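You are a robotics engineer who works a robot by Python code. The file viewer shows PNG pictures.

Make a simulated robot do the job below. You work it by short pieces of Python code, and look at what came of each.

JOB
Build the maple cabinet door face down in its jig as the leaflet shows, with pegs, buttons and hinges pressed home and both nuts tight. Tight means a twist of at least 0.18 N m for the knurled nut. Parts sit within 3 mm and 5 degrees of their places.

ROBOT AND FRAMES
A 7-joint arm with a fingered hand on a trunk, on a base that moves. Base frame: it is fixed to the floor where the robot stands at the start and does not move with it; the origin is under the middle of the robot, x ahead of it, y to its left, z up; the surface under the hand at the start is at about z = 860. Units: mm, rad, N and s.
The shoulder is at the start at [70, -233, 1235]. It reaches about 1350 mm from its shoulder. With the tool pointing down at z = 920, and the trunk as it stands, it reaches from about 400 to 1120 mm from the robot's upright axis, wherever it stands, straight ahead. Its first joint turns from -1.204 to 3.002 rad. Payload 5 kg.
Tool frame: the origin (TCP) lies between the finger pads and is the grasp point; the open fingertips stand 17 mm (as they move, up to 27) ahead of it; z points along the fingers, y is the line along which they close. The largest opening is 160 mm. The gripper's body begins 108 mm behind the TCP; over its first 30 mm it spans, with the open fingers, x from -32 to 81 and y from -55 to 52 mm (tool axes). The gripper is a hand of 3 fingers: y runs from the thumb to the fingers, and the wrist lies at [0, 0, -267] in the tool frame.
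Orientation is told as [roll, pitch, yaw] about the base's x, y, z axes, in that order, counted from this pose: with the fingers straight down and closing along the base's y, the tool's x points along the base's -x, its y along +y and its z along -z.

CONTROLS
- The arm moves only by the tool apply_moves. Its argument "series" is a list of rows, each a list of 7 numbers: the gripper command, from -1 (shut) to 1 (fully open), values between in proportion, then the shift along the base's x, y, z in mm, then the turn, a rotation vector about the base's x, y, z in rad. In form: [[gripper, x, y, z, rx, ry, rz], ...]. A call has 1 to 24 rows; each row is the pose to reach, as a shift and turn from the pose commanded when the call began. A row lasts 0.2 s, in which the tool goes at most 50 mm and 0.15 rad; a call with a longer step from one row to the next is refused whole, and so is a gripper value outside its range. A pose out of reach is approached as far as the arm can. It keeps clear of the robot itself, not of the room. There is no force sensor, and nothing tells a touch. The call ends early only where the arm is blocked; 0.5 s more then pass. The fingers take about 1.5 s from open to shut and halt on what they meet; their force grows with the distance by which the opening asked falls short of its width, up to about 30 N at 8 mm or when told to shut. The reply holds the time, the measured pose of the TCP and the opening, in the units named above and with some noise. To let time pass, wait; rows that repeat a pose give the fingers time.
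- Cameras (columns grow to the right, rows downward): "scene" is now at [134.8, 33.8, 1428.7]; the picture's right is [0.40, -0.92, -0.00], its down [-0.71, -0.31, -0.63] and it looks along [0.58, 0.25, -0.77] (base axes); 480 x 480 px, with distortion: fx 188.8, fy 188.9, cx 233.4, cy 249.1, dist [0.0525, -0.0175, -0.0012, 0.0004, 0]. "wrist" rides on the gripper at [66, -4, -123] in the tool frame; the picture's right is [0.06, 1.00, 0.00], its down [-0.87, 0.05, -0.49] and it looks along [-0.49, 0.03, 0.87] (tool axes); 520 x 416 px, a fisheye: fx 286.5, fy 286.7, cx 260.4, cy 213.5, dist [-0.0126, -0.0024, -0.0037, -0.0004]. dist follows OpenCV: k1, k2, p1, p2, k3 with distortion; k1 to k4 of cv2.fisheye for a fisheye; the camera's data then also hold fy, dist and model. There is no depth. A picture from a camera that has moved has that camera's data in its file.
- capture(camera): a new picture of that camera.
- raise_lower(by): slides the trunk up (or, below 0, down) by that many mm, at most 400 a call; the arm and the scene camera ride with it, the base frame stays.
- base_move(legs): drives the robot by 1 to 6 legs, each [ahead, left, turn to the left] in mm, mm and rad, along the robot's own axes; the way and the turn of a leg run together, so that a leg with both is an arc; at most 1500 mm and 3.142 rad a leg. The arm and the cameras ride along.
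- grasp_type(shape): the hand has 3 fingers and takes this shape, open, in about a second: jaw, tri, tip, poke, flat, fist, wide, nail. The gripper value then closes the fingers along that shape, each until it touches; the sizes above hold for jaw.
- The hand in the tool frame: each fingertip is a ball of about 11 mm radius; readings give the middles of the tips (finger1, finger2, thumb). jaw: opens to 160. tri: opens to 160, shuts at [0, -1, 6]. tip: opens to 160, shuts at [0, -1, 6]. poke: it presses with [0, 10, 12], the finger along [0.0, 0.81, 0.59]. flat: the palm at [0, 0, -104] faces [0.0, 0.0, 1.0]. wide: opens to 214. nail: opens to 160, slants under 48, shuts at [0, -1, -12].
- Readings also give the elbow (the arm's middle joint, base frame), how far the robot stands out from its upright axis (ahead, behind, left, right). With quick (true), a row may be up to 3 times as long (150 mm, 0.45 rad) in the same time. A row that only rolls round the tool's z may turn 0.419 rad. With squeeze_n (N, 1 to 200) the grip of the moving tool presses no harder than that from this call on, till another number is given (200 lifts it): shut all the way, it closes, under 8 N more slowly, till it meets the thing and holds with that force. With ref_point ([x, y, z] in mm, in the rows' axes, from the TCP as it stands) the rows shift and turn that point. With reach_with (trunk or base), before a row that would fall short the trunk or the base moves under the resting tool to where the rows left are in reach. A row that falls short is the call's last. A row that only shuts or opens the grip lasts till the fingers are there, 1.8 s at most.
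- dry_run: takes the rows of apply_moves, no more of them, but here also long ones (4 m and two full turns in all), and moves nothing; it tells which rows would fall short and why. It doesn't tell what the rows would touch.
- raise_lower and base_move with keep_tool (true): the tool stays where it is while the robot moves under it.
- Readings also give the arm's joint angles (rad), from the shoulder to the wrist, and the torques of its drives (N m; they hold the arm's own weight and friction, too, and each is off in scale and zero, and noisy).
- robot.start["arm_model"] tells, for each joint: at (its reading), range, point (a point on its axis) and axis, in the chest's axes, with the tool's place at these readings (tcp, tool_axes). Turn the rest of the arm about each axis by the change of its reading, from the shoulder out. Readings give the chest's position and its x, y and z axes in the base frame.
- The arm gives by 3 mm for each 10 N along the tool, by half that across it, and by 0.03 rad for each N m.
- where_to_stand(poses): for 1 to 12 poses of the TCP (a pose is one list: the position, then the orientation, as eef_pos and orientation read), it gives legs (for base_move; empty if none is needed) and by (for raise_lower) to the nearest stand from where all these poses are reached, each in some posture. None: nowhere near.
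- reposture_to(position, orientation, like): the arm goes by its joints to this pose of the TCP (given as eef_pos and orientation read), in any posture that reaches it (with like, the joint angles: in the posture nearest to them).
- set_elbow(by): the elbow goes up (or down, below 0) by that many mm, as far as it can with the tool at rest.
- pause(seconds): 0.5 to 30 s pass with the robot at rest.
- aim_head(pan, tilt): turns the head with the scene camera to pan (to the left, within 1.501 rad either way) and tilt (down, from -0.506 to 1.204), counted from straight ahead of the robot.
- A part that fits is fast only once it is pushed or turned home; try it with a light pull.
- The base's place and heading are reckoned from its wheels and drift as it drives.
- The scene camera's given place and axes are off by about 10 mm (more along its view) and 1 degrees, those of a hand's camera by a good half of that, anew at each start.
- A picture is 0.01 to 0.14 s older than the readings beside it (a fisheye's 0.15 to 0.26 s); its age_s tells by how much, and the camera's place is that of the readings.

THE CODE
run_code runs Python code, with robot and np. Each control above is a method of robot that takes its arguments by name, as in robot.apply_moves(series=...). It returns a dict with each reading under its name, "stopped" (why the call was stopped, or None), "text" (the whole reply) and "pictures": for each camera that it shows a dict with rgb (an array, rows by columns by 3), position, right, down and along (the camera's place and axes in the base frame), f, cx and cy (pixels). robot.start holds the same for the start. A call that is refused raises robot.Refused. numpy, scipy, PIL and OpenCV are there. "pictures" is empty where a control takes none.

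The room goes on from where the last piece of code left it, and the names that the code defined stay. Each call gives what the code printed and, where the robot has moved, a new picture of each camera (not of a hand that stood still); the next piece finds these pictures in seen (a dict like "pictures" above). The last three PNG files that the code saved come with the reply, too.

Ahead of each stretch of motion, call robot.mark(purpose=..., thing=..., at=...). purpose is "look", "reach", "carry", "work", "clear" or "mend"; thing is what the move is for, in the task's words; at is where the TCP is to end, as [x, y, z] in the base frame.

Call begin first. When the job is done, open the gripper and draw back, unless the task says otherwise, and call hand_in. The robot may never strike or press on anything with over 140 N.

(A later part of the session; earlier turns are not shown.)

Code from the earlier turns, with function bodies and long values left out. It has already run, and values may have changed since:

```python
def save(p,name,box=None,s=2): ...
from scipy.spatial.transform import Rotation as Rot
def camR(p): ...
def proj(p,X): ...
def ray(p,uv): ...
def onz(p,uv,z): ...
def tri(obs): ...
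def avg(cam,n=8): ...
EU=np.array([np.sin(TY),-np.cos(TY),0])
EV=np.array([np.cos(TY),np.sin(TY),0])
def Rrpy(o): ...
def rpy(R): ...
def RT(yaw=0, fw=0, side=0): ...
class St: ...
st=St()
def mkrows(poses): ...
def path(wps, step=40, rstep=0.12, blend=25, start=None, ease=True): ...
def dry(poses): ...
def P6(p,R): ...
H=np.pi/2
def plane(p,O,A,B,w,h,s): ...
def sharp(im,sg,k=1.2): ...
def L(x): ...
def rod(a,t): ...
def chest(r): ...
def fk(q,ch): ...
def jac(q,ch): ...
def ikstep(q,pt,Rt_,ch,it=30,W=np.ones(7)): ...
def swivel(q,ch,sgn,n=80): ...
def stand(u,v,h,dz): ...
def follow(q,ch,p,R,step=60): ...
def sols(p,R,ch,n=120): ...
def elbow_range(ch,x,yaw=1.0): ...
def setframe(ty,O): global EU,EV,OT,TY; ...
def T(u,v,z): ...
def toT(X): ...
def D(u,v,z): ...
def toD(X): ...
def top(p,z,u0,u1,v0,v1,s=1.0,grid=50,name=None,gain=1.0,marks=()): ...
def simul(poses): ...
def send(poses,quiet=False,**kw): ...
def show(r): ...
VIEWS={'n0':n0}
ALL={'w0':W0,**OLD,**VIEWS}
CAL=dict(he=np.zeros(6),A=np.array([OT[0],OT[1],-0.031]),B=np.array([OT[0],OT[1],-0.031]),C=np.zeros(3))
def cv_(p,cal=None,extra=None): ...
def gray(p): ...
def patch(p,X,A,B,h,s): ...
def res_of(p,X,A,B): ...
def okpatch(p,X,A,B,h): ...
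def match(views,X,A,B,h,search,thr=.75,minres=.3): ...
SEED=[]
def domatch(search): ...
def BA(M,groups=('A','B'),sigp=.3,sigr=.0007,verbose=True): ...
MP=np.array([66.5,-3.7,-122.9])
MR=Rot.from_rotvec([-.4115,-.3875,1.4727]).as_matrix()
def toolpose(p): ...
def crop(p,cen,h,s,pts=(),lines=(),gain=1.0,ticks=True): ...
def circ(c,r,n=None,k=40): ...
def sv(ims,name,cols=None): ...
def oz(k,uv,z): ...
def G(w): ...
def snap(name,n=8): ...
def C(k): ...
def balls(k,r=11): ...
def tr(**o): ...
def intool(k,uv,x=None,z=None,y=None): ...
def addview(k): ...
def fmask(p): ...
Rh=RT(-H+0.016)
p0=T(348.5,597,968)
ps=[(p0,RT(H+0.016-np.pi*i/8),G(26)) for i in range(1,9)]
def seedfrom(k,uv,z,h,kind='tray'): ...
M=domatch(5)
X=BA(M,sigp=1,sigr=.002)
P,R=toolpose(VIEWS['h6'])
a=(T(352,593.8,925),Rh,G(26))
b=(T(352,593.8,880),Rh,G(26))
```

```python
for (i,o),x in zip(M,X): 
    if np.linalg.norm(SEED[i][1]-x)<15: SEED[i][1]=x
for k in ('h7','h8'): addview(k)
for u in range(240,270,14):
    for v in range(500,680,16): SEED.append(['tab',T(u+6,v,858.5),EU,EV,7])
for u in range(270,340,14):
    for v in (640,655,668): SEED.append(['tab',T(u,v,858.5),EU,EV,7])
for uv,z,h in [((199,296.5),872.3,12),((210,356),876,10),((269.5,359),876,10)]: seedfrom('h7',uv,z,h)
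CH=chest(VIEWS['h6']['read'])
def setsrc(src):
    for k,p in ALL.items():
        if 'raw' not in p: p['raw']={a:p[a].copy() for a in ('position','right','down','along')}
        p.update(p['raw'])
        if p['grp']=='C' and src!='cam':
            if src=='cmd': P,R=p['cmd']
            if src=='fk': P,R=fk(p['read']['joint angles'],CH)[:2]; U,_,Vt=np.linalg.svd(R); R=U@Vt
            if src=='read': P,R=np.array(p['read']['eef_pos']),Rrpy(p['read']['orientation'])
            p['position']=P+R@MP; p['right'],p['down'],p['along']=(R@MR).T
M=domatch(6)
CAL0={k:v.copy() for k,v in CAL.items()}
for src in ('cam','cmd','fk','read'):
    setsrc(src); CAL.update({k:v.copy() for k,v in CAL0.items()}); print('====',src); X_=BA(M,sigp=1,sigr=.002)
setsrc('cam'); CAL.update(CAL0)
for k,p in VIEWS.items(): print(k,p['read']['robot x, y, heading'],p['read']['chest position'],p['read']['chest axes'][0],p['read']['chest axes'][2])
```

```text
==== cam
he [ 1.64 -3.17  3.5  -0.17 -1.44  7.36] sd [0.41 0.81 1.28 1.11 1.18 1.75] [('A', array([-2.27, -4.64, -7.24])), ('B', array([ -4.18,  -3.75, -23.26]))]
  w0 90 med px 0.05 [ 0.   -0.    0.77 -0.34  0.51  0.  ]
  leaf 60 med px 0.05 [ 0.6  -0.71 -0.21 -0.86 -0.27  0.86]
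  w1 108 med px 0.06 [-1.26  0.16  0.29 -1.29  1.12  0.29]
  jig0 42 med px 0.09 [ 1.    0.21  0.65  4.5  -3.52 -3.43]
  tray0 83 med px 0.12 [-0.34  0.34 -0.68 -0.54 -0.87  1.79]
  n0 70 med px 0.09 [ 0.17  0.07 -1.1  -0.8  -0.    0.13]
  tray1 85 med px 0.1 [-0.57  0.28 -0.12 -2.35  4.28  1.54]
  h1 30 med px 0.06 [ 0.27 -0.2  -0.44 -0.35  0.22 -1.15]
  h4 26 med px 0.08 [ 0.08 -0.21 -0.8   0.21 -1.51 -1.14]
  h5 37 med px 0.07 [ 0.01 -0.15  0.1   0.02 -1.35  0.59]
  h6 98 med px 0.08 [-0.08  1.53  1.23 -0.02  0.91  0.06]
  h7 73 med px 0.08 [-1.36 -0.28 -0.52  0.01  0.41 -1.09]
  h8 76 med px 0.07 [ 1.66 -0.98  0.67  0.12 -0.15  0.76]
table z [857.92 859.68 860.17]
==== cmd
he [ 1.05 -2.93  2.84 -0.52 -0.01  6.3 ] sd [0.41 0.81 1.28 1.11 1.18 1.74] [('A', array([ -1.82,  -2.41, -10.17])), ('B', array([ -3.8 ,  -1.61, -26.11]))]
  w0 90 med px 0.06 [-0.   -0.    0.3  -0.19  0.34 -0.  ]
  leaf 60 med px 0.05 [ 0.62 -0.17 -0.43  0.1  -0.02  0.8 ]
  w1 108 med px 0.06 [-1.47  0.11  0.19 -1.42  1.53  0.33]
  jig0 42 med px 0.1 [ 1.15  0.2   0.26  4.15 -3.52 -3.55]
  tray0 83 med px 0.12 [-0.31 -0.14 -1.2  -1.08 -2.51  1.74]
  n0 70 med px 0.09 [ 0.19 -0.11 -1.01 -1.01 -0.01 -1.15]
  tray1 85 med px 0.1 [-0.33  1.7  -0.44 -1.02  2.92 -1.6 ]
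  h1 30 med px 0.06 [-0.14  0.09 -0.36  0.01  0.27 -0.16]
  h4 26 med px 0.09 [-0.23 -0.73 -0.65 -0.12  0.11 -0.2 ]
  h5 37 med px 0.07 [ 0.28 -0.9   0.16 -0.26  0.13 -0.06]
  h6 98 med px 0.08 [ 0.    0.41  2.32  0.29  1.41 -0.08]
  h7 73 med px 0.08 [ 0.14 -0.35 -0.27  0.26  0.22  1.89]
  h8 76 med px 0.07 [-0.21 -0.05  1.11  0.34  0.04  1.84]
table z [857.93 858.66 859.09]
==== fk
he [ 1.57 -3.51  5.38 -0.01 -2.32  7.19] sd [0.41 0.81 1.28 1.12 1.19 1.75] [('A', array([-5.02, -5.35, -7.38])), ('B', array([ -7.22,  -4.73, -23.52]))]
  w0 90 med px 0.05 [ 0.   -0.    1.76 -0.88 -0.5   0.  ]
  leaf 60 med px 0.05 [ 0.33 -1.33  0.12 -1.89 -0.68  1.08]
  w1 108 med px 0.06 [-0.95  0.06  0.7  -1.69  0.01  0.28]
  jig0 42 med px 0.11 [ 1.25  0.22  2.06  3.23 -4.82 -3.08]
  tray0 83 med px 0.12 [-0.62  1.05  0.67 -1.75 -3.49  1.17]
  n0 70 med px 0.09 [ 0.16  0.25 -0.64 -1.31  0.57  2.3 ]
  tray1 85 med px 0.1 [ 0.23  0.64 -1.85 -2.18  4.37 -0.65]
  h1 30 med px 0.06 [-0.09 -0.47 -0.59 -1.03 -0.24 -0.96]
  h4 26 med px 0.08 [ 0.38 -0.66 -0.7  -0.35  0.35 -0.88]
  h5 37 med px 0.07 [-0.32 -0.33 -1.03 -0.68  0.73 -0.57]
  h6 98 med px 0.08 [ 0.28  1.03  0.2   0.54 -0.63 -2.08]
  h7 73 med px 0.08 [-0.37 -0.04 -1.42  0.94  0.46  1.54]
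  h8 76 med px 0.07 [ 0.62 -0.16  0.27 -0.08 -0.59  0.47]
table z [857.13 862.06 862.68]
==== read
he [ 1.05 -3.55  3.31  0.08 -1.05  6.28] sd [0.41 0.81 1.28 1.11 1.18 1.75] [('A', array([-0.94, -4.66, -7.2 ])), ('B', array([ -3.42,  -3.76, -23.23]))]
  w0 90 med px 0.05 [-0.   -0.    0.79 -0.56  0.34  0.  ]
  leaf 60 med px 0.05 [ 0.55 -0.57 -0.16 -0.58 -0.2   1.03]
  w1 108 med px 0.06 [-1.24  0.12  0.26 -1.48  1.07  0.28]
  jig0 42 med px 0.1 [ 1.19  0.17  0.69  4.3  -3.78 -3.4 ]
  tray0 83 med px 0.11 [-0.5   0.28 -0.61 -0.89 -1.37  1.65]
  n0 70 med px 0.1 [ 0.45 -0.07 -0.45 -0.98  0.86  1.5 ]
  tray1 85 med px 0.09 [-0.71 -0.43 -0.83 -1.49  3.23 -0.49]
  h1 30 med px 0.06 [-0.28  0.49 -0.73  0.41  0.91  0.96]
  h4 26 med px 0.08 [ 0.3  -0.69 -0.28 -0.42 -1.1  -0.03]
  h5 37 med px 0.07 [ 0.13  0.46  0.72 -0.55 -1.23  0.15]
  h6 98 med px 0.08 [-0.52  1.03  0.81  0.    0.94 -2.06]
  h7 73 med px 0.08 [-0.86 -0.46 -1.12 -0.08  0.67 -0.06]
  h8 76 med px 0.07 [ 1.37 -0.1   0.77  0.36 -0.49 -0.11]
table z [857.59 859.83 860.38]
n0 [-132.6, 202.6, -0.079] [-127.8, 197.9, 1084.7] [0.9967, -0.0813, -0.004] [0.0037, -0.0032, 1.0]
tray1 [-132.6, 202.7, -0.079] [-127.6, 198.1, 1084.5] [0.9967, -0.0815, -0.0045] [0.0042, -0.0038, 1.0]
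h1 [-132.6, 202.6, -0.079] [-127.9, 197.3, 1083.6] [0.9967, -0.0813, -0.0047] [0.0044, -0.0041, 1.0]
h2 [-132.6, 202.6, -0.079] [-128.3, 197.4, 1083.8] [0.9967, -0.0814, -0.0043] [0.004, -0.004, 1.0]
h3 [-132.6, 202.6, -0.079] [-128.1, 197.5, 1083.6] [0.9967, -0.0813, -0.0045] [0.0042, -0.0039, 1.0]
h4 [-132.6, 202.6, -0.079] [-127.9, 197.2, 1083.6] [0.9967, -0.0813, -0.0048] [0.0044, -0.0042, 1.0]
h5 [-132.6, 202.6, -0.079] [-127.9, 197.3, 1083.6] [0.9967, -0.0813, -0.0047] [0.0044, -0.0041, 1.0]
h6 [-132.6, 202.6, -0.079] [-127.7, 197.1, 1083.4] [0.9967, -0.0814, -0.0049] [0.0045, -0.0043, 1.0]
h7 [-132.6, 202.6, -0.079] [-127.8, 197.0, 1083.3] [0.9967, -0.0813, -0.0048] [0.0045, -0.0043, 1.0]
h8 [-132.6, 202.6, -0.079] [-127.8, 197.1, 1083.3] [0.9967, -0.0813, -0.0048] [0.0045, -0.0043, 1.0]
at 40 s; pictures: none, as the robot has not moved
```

```python
def hybrid(p):
    if 'raw' not in p: p['raw']={a:p[a].copy() for a in ('position','right','down','along')}
    Rc=camR(p['raw']).T@MR.T; R=Rot.from_matrix([Rc,Rrpy(p['read']['orientation'])]).mean().as_matrix()
    p['position']=p['cmd'][0]+R@MP; p['right'],p['down'],p['along']=(R@MR).T
for k,p in VIEWS.items(): hybrid(p)
X=BA(M,sigp=.7,sigr=.0015)
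for (i,o),x in zip(M,X): 
    if np.linalg.norm(SEED[i][1]-x)<15: SEED[i][1]=x
def fkT(r): return toT(fk(r['joint angles'],CH)[0])
def snap(name,n=8):
    p=avg('wrist',n); p['read']={k:v for k,v in st.last.items() if k!='pictures'}; p['cmd']=(st.p.copy(),st.R.copy()); p['grp']='C'; VIEWS[name]=p
    P,R=toolpose(p); hybrid(p)
    print(name,'cam-cmd',toD(P-st.p),'read-cmd',toD(p['read']['eef_pos']-st.p),'fk-cmd',fkT(p['read'])-toT(st.p),'tips',p['read']['fingertips'],'w',p['read']['width']); return p
def show(r):
    e=toD(Rot.from_matrix(Rrpy(r['orientation'])@st.R.T).as_rotvec())*1000
    print('t',r['clock'],'cmd',toT(st.p),'read-cmd',toD(r['eef_pos']-st.p).round(1),'fk-cmd',(fkT(r)-toT(st.p)).round(1),'rot',e.round(),'w',r['width'],'elb',toT(r['elbow'])[0].round(),'q',np.array(r['joint angles']),'tq',r['joint torques'])
for k in ('h6','h7','h8'): print(k,fkT(VIEWS[k]['read'])-toT(VIEWS[k]['cmd'][0]))
send([(T(352,593.6,865),Rh,G(26))]); print(st.last['fingertips'])
```

```text
he [ 1.16 -3.15  2.95 -0.24 -0.6   6.99] sd [0.31 0.72 1.14 0.98 0.96 1.41] [('A', array([-1.82, -3.57, -7.9 ])), ('B', array([ -3.62,  -2.89, -23.77]))]
  w0 90 med px 0.05 [ 0.    0.    0.25 -0.27  0.33  0.  ]
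  leaf 60 med px 0.05 [ 0.55 -0.27 -0.42 -0.21 -0.14  0.6 ]
  w1 108 med px 0.06 [-1.19  0.09  0.09 -1.    1.72  0.52]
  jig0 42 med px 0.13 [ 1.05  0.38  0.39  4.32 -2.81 -3.45]
  tray0 83 med px 0.11 [-0.41 -0.2  -0.96 -0.6  -0.88  2.02]
  n0 70 med px 0.1 [ 0.16 -0.05 -0.79 -0.66  0.46  0.65]
  tray1 85 med px 0.11 [-0.16  1.53 -0.4  -0.59  2.85  0.61]
  h1 30 med px 0.06 [-0.01  0.09 -0.36  0.07  0.34 -0.05]
  h4 26 med px 0.08 [-0.35 -0.64 -0.66 -0.24 -1.22 -0.46]
  h5 37 med px 0.08 [ 0.34 -0.9   0.24 -0.41 -1.51  0.4 ]
  h6 98 med px 0.09 [ 0.03  0.39  2.23 -0.31  1.12 -0.94]
  h7 73 med px 0.08 [ 0.2  -0.33 -0.47  0.05  0.44 -0.52]
  h8 76 med px 0.07 [-0.26 -0.06  0.9   0.25 -0.18  0.35]
table z [857.78 858.19 858.71]
h6 [-1.78 -4.74  5.77]
h7 [-1.67 -3.65  5.75]
h8 [-2.66 -4.74  5.38]
t 41.1 cmd [352.  593.6 865. ] read-cmd [ 1.5 -0.5  2. ] fk-cmd [-1.9 -3.9  5.3] rot [-0.  1.  5.] w 25.6 elb 439.0 q [ 2.16  0.59 -2.23  1.64 -1.23  0.45  2.1 ] tq [49.19, -8.49, 17.09, -6.16, -0.01, 0.23, 0.14]
[[15.4, 24.1, -12.7], [-15.1, 23.1, -12.3], [0.5, -24.7, -12.8]]
at 41 s; pictures: scene, wrist
```

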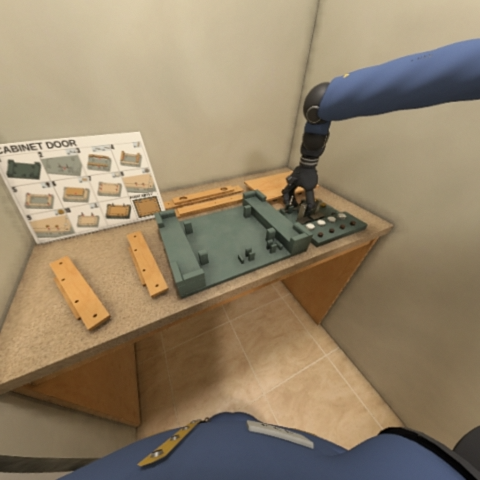

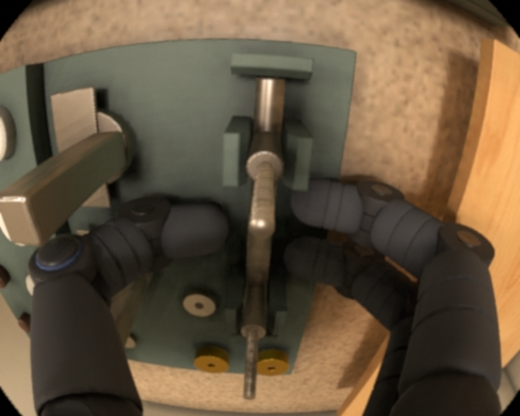

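```python
p0=T(352,593.2,863.3)
send([(p0,Rh,G(26))],quiet=True)
send([(p0,Rh,-1),(p0,Rh,-1)],squeeze_n=8); snap('h9')
robot.mark(purpose='carry',thing='handle',at=L(T(78,424,866)))
send([(p0+[0,0,z],Rh,-1) for z in (5,12,20)]); snap('h10')
sv([crop(C(k),(260,250),(100,165),3.6,gain=1.7) for k in ('h9','h10')],'b.png')
```

```text
t 42.3 cmd [352.  593.2 863.3] read-cmd [1.2 0.4 3.7] fk-cmd [-2.3 -2.9  7. ] rot [-0.  1.  5.] w 11.3 elb 438.0 q [ 2.16  0.59 -2.23  1.64 -1.23  0.45  2.1 ] tq [47.28, -7.38, 16.1, -4.82, -0.23, 0.31, 0.22]
h9 cam-cmd [-0.67 -0.65  2.7 ] read-cmd [1.25 0.42 3.7 ] fk-cmd [-2.29 -2.94  7.02] tips [[14.6, 16.3, -12.4], [-15.3, 14.8, -12.0], [-0.2, -17.6, -13.0]] w 11.3
t 43.4 cmd [352.  593.2 883.3] read-cmd [ 1.5 -1.2  1.8] fk-cmd [-1.6 -4.3  5.4] rot [-0.  1.  5.] w 0.2 elb 436.0 q [ 2.17  0.59 -2.22  1.64 -1.26  0.47  2.09] tq [50.03, -8.81, 17.83, -6.97, -0.13, 0.31, 0.2]
h10 cam-cmd [ 0.62 -1.73  1.72] read-cmd [ 1.53 -1.17  1.8 ] fk-cmd [-1.61 -4.33  5.45] tips [[15.4, 9.3, -12.4], [-14.7, 9.1, -11.9], [0.8, -12.5, -14.6]] w 0.2
at 43 s; pictures: scene, wrist, b.png
```

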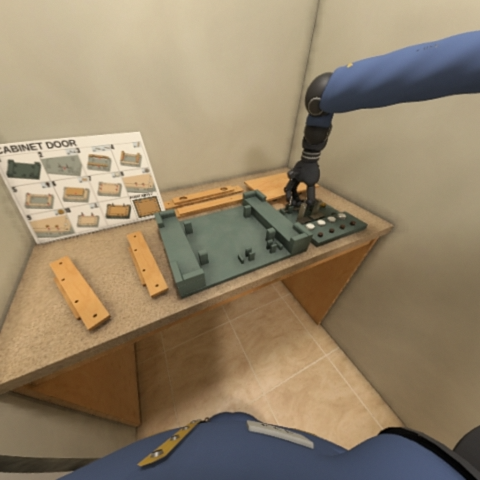

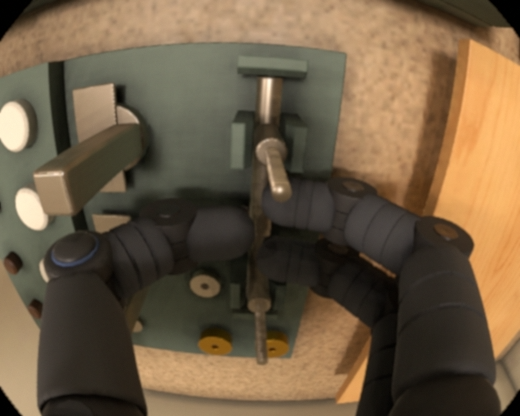

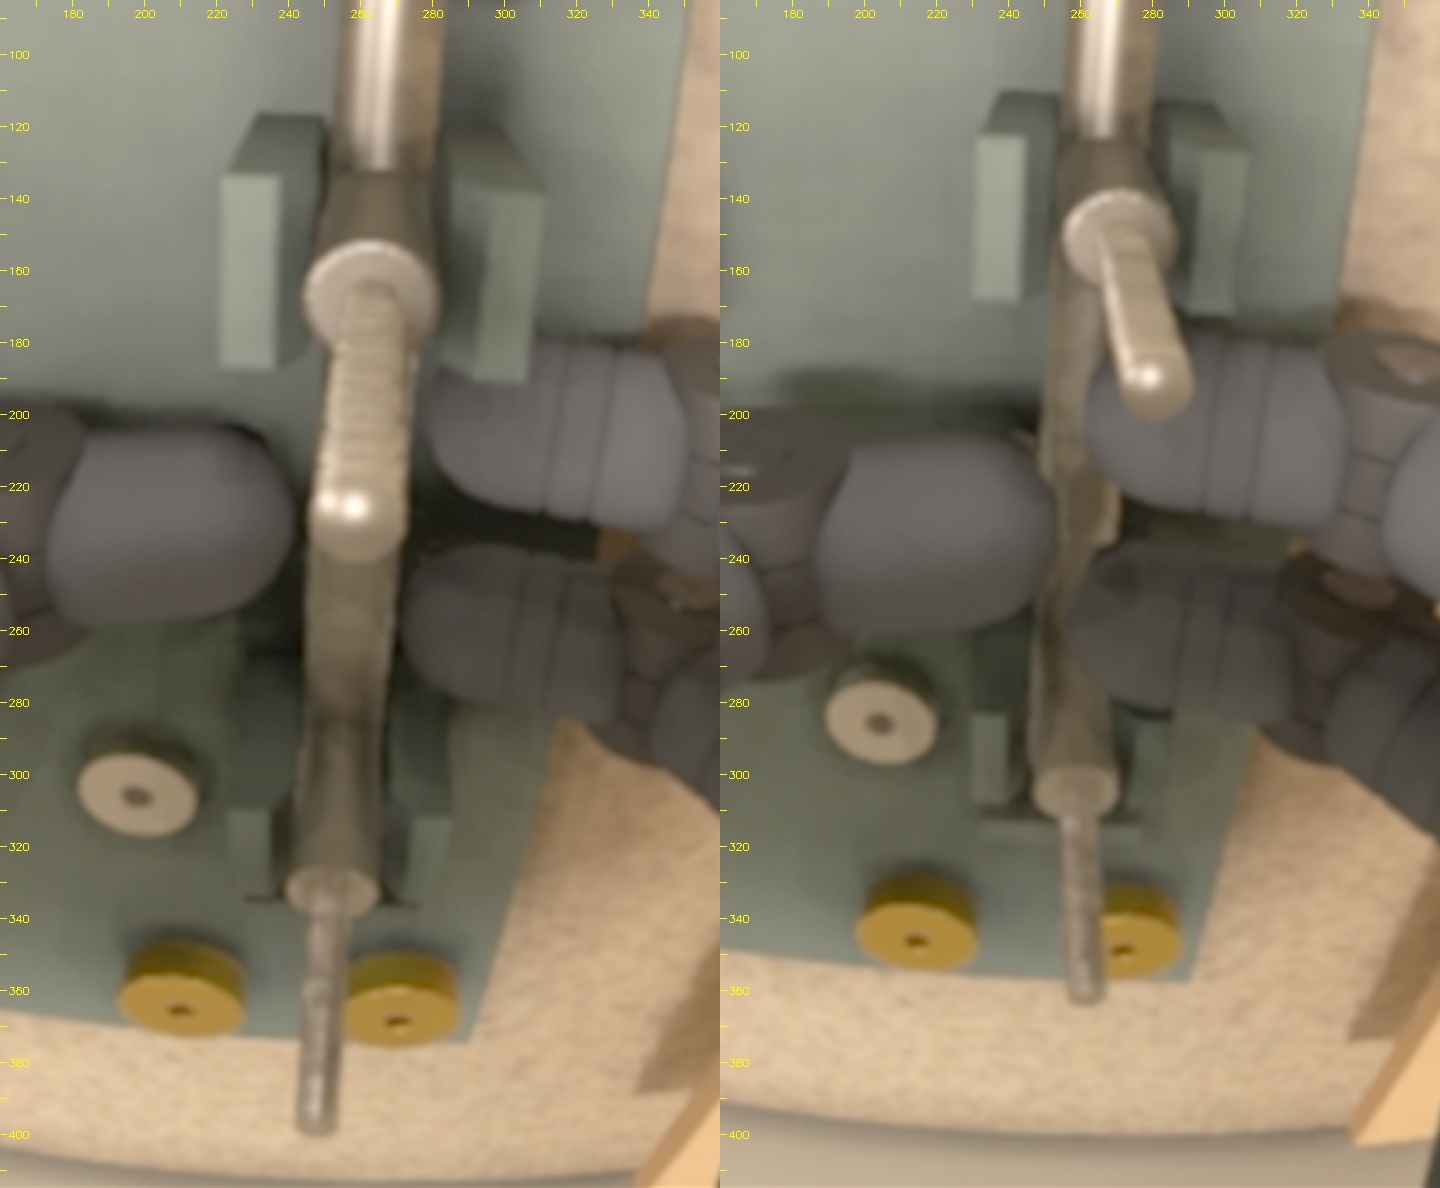

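```python
robot.mark(purpose='mend',thing='handle',at=L(T(352,603,927)))
send(path([(T(352,594,975),Rh,G(20))],step=25),squeeze_n=200)
r=robot.grasp_type(shape='jaw'); st.last=r; st.g=1
GM=np.array([7.5,-0.5,5.5])
Rg=RT(0.016-0.144); pg=T(352.3,596,922)-Rg@GM; print(toT(pg))
p0=st.p.copy(); n=5
ps=[(p0,RT(-H+0.016+(H-0.144)*i/4),G(160-14*i)) for i in range(1,5)]+[(pg+[0,0,45],Rg,G(102))]*2
send(ps); snap('h11')
sv([crop(C('h11'),(260,208),(260,208),2.6,lines=balls('h11'),pts=[T(314,592,904),T(390.6,593,904),T(314,592,937),T(390.6,593,937)],gain=1.6)],'b.png')
```

```text
t 44.9 cmd [352. 594. 975.] read-cmd [ 0.2 -1.3  1.3] fk-cmd [-2.2 -5.2  3.7] rot [-0.  1.  5.] w 18.7 elb 417.0 q [ 2.27  0.56 -2.21  1.58 -1.35  0.58  2.02] tq [49.84, -9.22, 16.39, -7.64, -0.07, 0.33, 0.15]
[352.76 603.5  927.5 ]
t 47.5 cmd [352.76 603.5  972.5 ] read-cmd [ 0.  -0.4  1.7] fk-cmd [-3.6 -3.9  4.1] rot [-1.  4. -1.] w 103.2 elb 382.0 q [ 2.34  0.48 -2.38  1.58 -1.19  0.66  0.65] tq [48.5, -9.27, 15.09, -9.28, -0.08, 0.26, 0.22]
h11 cam-cmd [-1.67 -0.34  1.53] read-cmd [ 0.03 -0.39  1.7 ] fk-cmd [-3.56 -3.92  4.09] tips [[14.8, 60.1, 7.0], [-15.4, 60.0, 7.0], [0.4, -63.9, 4.7]] w 103.2
at 47 s; pictures: scene, wrist, b.png
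```

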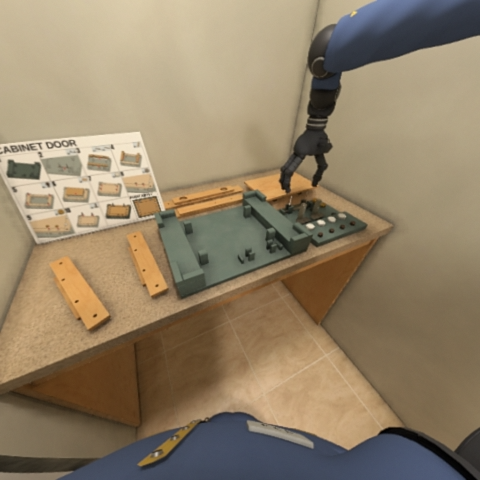

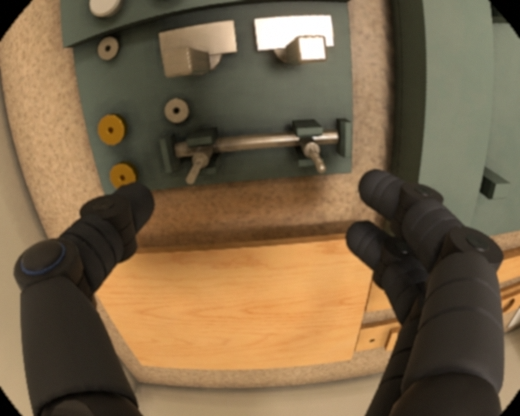

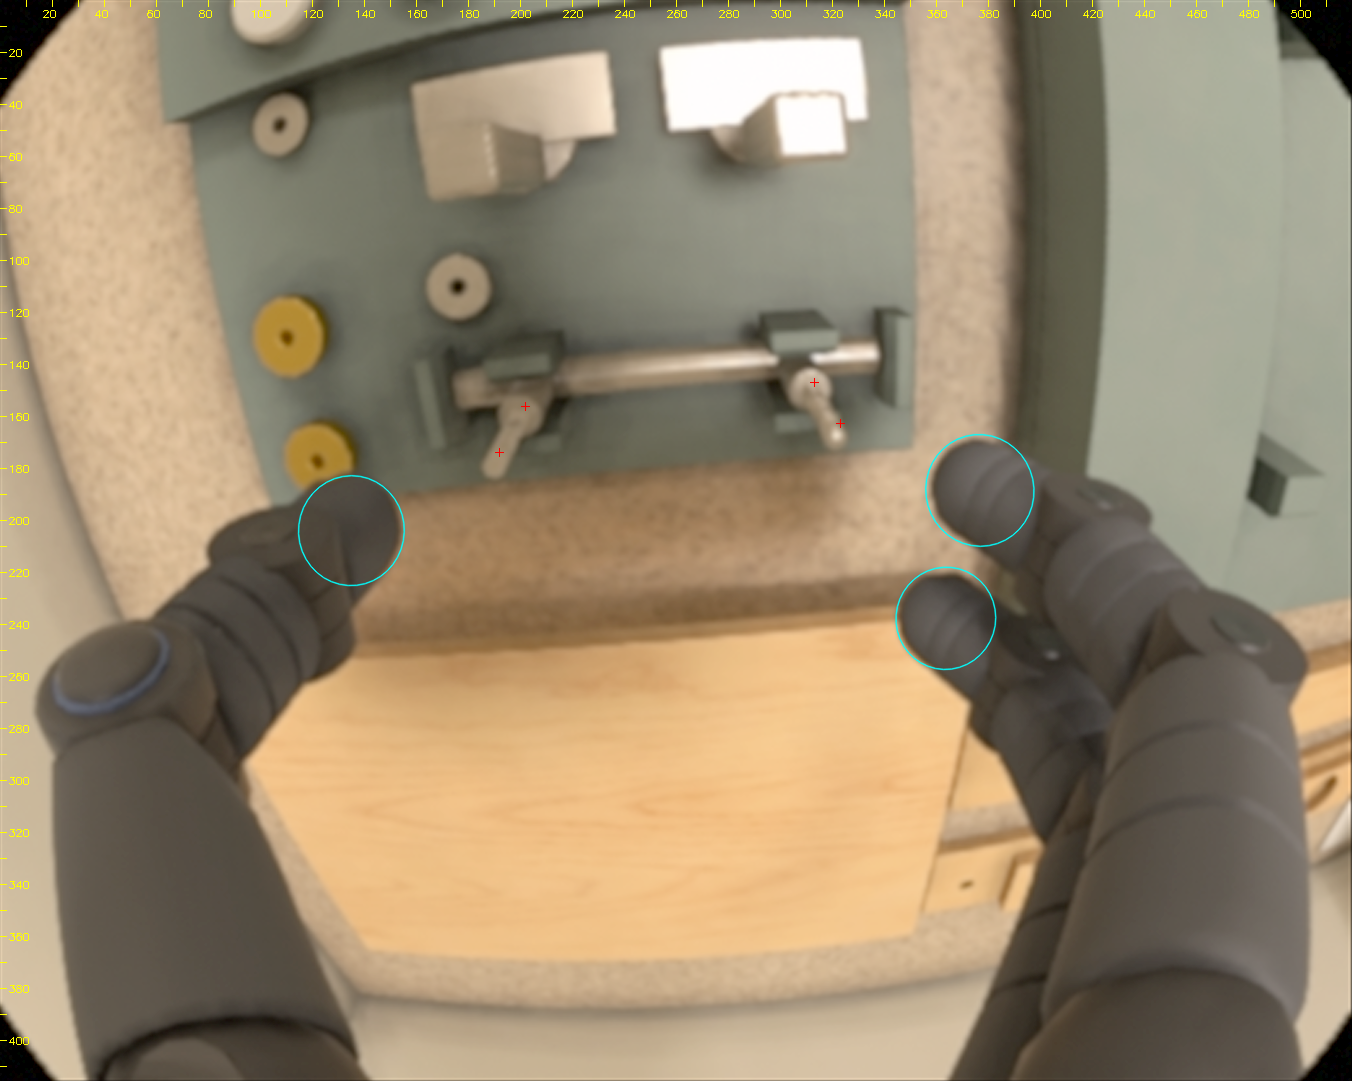

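```python
A1=oz('h11',[(311.5,149),(200,158.5)],903.5); A2=oz('h11',[(321.5,167.5),(190,179)],934.5); print(A1,A2)
print(tr(h11=(311.5,149),h10=(271,150.5)),tr(h11=(200,158.5),h10=(258.7,304.5)))
mid=(A1+A2)/2; c=mid.mean(0); d=mid[1]-mid[0]; ang=np.arctan2(d[1],d[0]); print(c,ang,np.linalg.norm(d))
Rg=RT(ang-0.144); pg=T(c[0],c[1],919)-Rg@GM; print(toT(pg))
robot.mark(purpose='reach',thing='handle',at=L(pg))
send(path([(pg,Rg,G(98))],step=18)); snap('h12')
sv([crop(C('h12'),(260,200),(170,110),4,lines=balls('h12'),gain=1.6)],'b.png')
```

```text
[[315.02 593.58 903.5 ]
 [392.41 594.61 903.5 ]] [[314.35 595.8  934.5 ]
 [393.15 597.2  934.5 ]]
(array([314.6 , 595.23, 899.72]), array([-0.3,  0.7, -1.2, -0.8])) (array([393.06, 596.  , 902.14]), array([-0.2,  1.3, -1.7, -0.9]))
[353.73 595.3  919.  ] 0.015514134652344296 78.10133951202228
[354.2 602.8 924.5]
t 48.7 cmd [354.2 602.8 924.5] read-cmd [-0.2  0.2 -1.3] fk-cmd [-1.6 -4.   3. ] rot [-1.  4. -1.] w 98.5 elb 408.0 q [ 2.26  0.53 -2.32  1.6  -1.2   0.57  0.66] tq [50.48, -8.37, 16.45, -7.99, -0.03, 0.24, 0.19]
h12 cam-cmd [ 0.29 -0.64  0.61] read-cmd [-0.17  0.2  -1.3 ] fk-cmd [-1.56 -4.03  2.95] tips [[14.8, 59.7, 5.7], [-15.4, 60.0, 7.0], [0.0, -61.0, 5.2]] w 98.5
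at 49 s; pictures: scene, wrist, b.png
```

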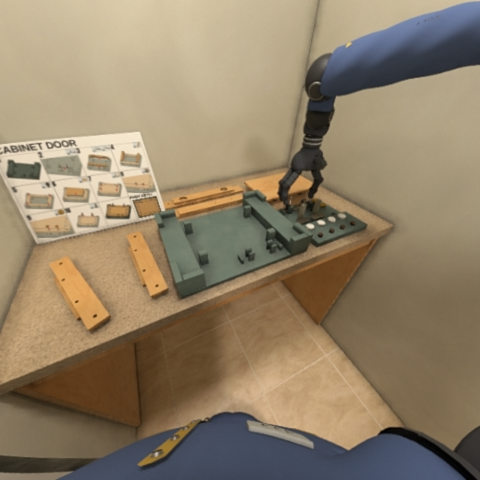

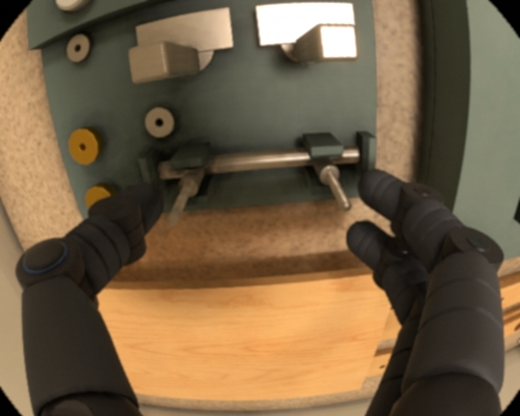

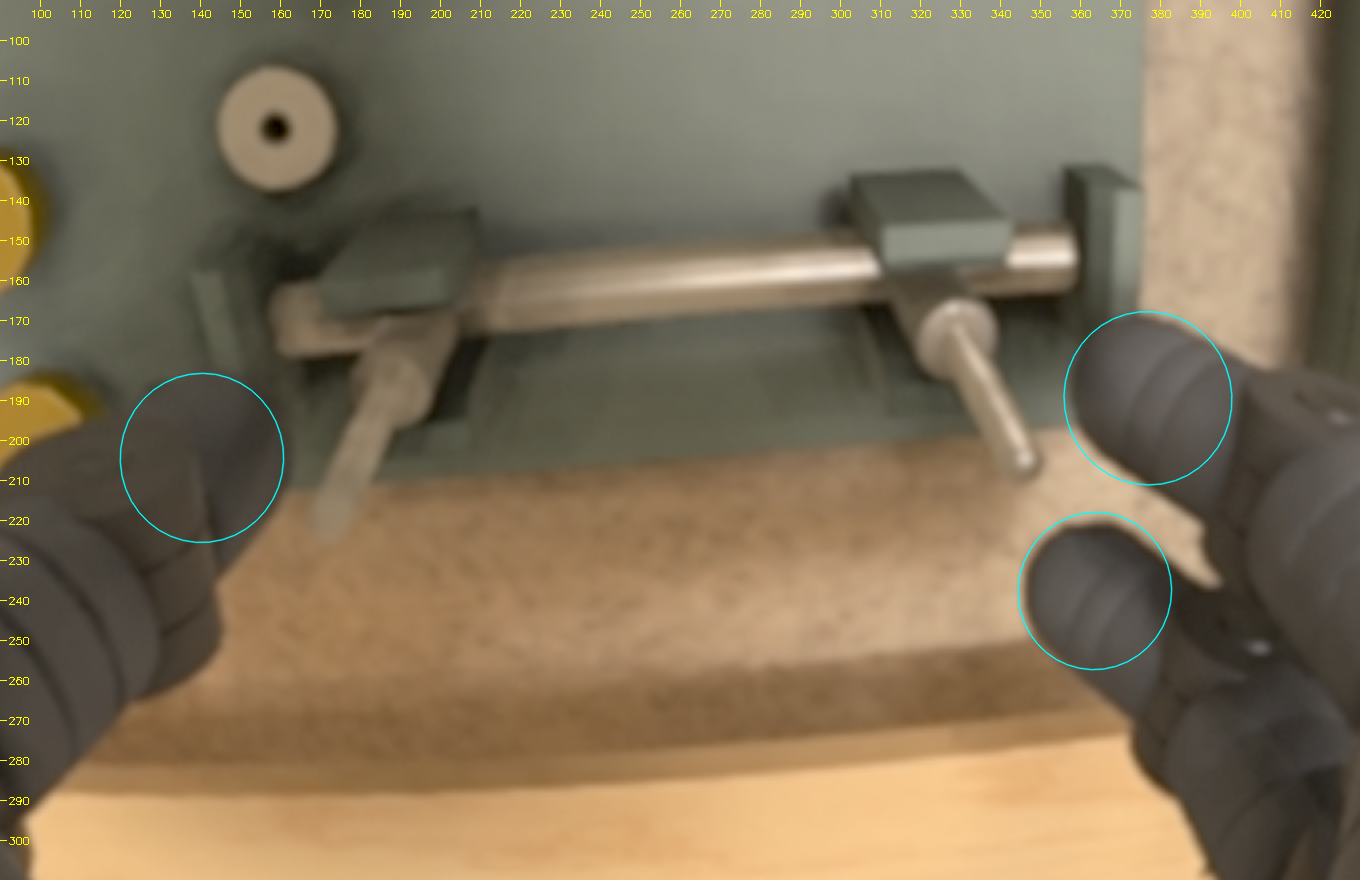

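```python
send([(pg,Rg,G(72))]*4); snap('h13')
robot.mark(purpose='carry',thing='handle',at=L(T(79,432,924)))
send([(pg+[0,0,z],Rg,G(72)) for z in (4,11,20)]); snap('h14')
sv([crop(C(k),(260,190),(170,80),4,gain=1.6) for k in ('h13','h14')],'b.png',1)
```

```text
t 50.6 cmd [354.2 602.8 924.5] read-cmd [-0.5  0.3 -1.4] fk-cmd [-2.3 -3.8  3. ] rot [-1.  4. -1.] w 72.6 elb 408.0 q [ 2.26  0.53 -2.32  1.6  -1.2   0.57  0.66] tq [50.07, -7.79, 16.75, -7.71, -0.02, 0.08, 0.24]
h13 cam-cmd [-0.03 -0.61  0.48] read-cmd [-0.55  0.33 -1.4 ] fk-cmd [-2.34 -3.76  2.95] tips [[15.5, 49.4, 5.3], [-15.6, 42.0, 6.4], [-0.1, -49.5, 4.4]] w 72.6
t 51.7 cmd [354.2 602.8 944.5] read-cmd [-1.1 -1.   0.9] fk-cmd [-2.9 -4.7  2.9] rot [-1.  4. -1.] w 73.0 elb 402.0 q [ 2.28  0.52 -2.31  1.59 -1.23  0.6   0.65] tq [50.55, -9.07, 16.42, -8.22, -0.1, 0.3, 0.15]
h14 cam-cmd [-1.29 -0.95  0.07] read-cmd [-1.11 -0.95  0.9 ] fk-cmd [-2.92 -4.68  2.93] tips [[13.9, 49.5, 6.7], [-15.7, 43.2, 5.8], [0.3, -49.0, 4.9]] w 73.0
at 52 s; pictures: scene, wrist, b.png
```

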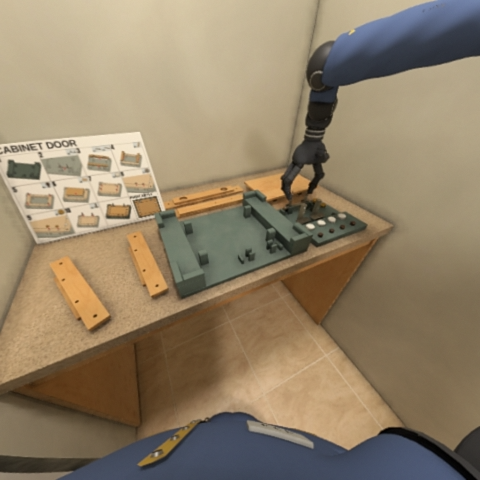

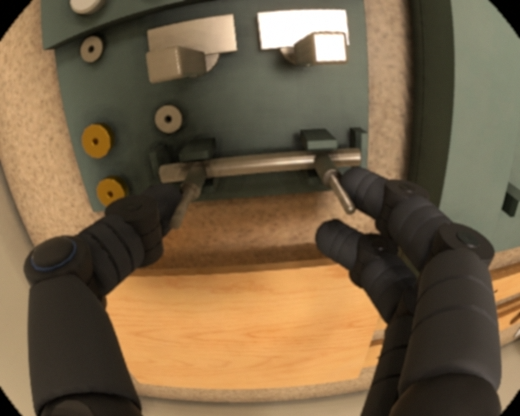

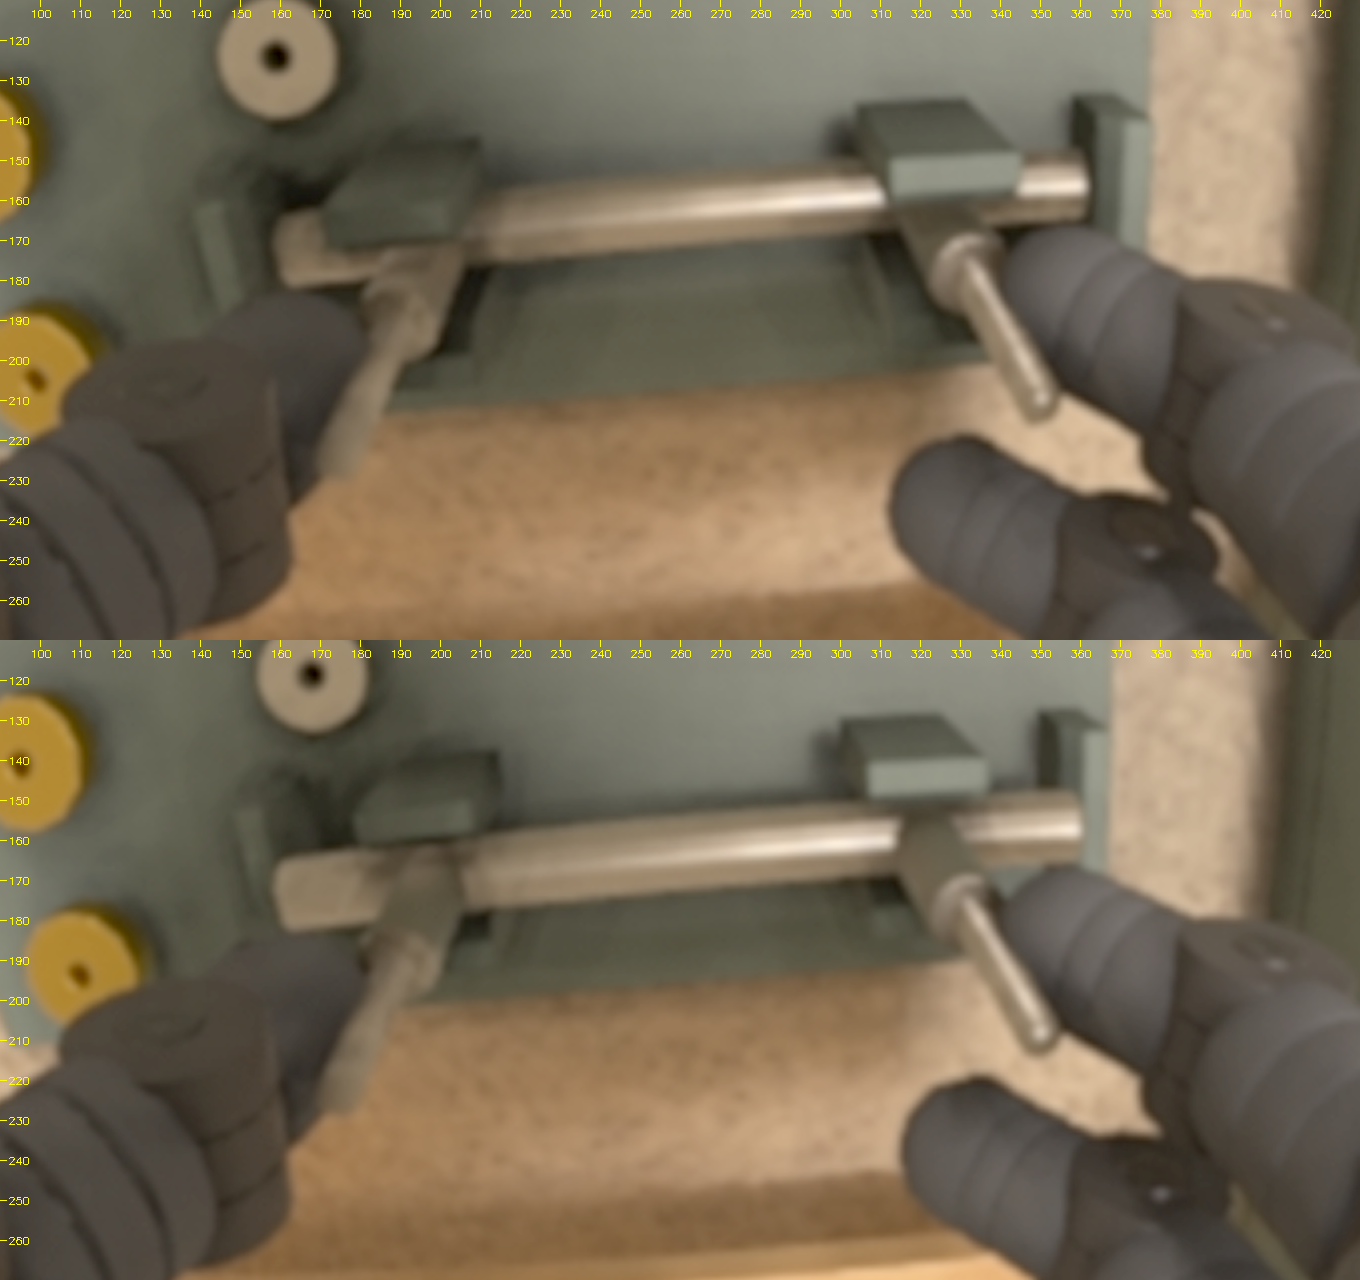

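```python
cr=tr(n0=(395.5,140),tray1=(352,316.5))[0]; print('far right block',cr, tr(n0=(412.5,132),tray1=(366,315))[0])
pc=T(79,432,975)
send(path([(T(354,603,985),Rg,G(72)),(T(200,570,992),None,None),(pc,None,None)],step=30)); snap('c1')
sv([crop(C('c1'),(260,208),(260,208),2.6,gain=1.6)],'b.png')
top(C('c1'),898,-10,170,380,480,7,grid=10,gain=1.5,name='a.png');
```

```text
far right block [117.15 433.54 902.79] [115.92 410.1  900.37]
t 55.0 cmd [ 79. 432. 975.] read-cmd [0.9 1.3 1.6] fk-cmd [-1.8 -2.7  2.5] rot [-1.  2. -1.] w 72.5 elb 385.0 q [ 2.38  0.53 -1.98  2.2  -1.18  0.57  1.35] tq [37.68, -4.47, 15.26, -8.32, 0.07, 0.25, 0.18]
c1 cam-cmd [-1.95 -0.87 -0.27] read-cmd [0.89 1.31 1.6 ] fk-cmd [-1.76 -2.72  2.54] tips [[14.1, 48.0, 6.2], [-15.3, 41.7, 6.2], [0.3, -49.0, 4.9]] w 72.5
at 55 s; pictures: scene, wrist, b.png, a.png
```

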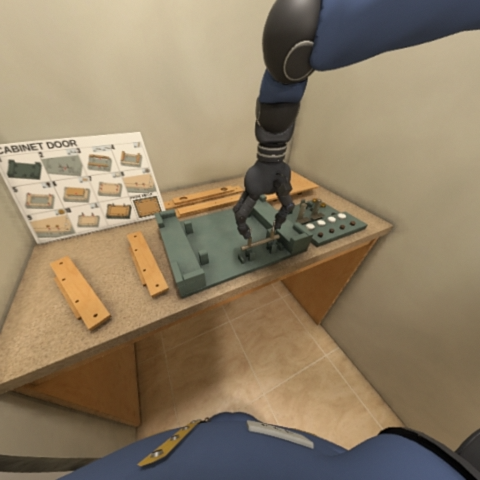

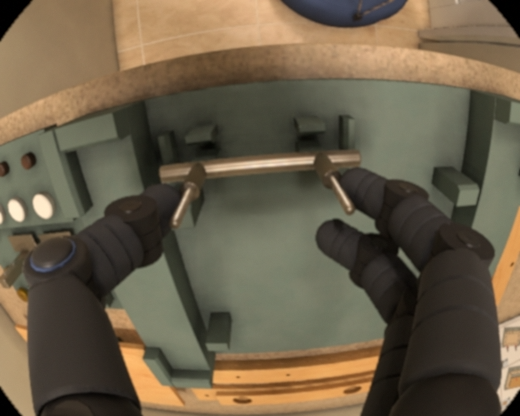

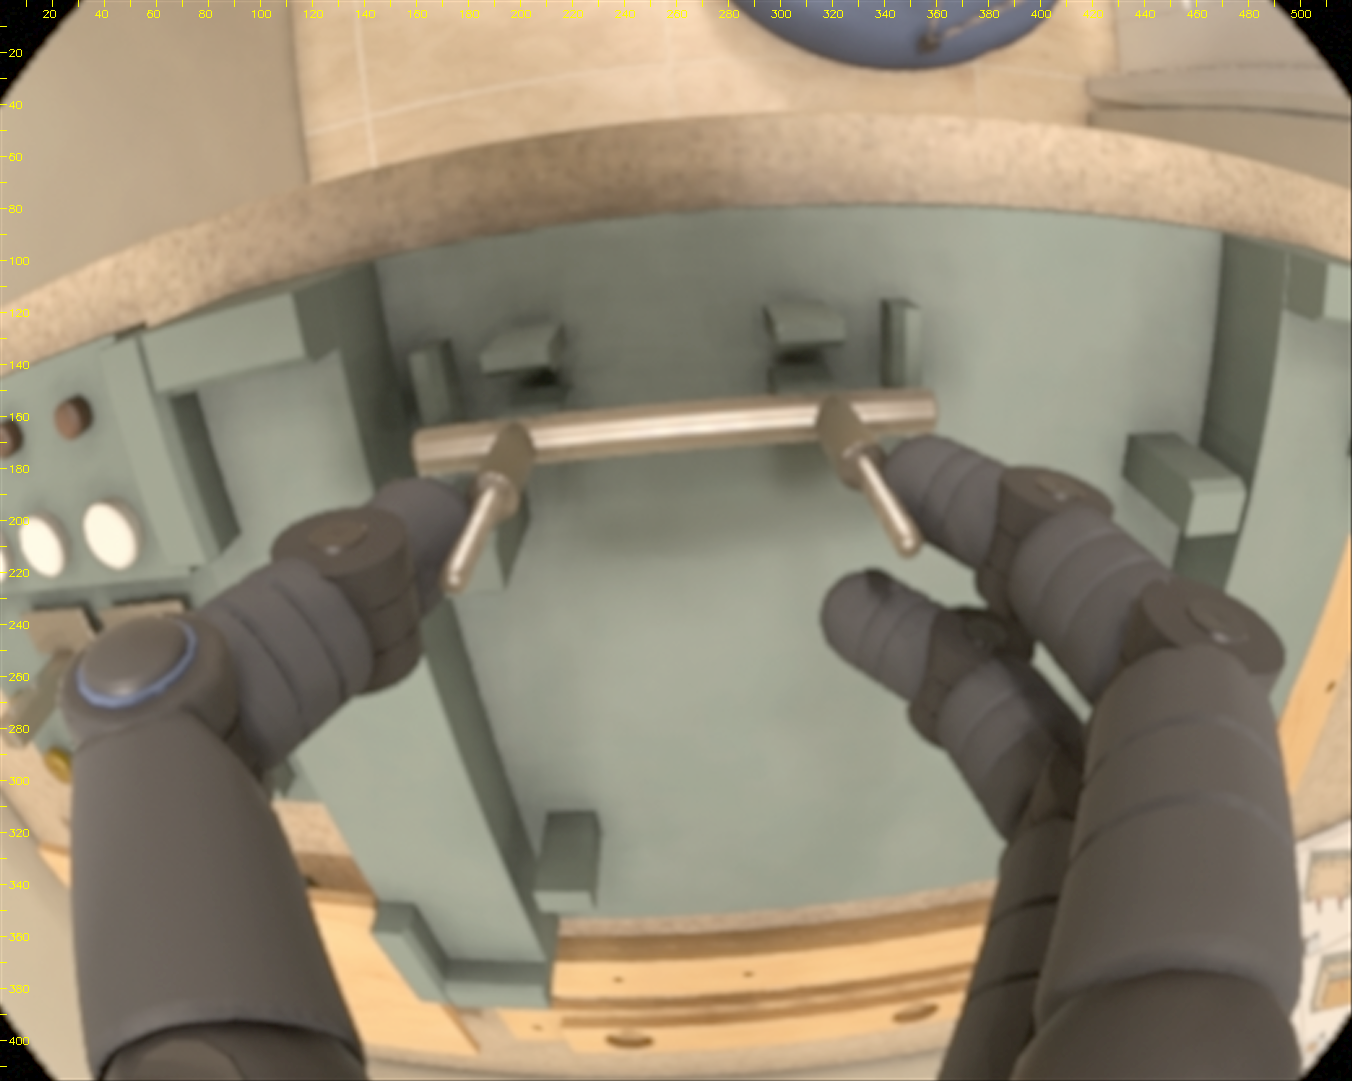

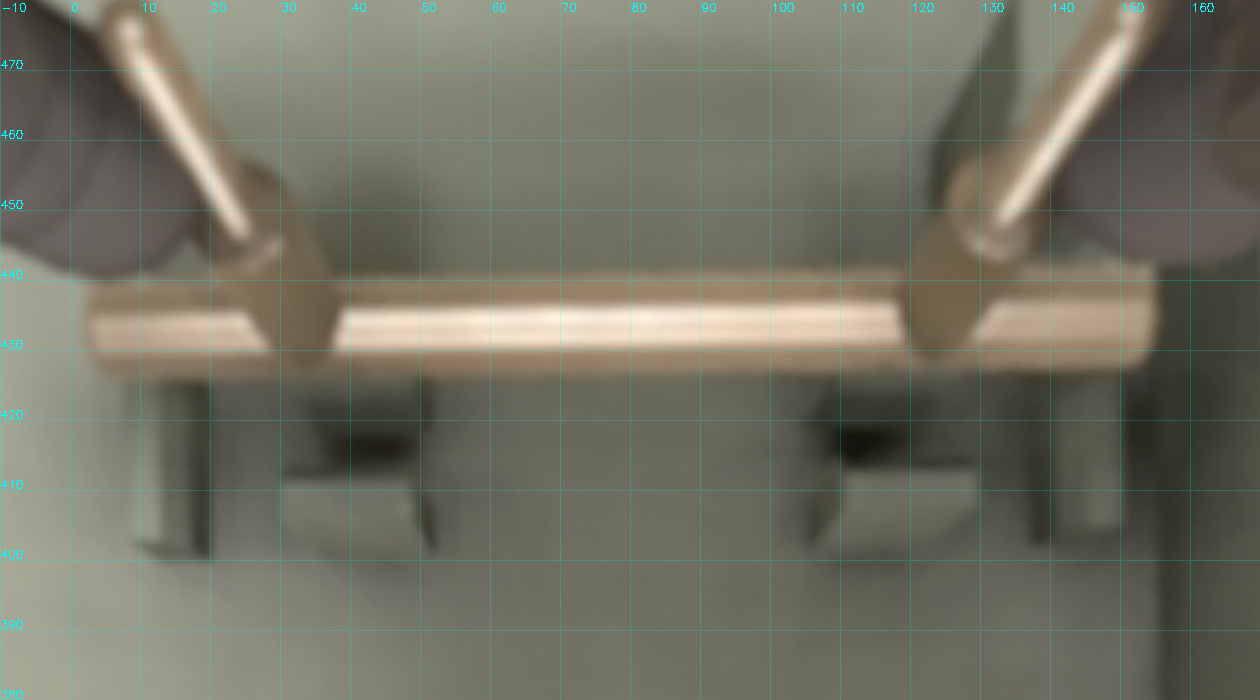

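```python
a=top(C('h11'),898,265,445,560,620,7,grid=10,gain=1.5); b=top(C('c1'),898,-10,170,390,450,7,grid=10,gain=1.8)
sv([a,b],'a.png',1)
sv([top(C(k),z,-10,170,390,450,3.8,grid=10,gain=1.6) for k in ('c1','n0','w0','jig0','w1') for z in (866,900)],'b.png',2)
```

```text
at 55 s; pictures: a.png, b.png
```

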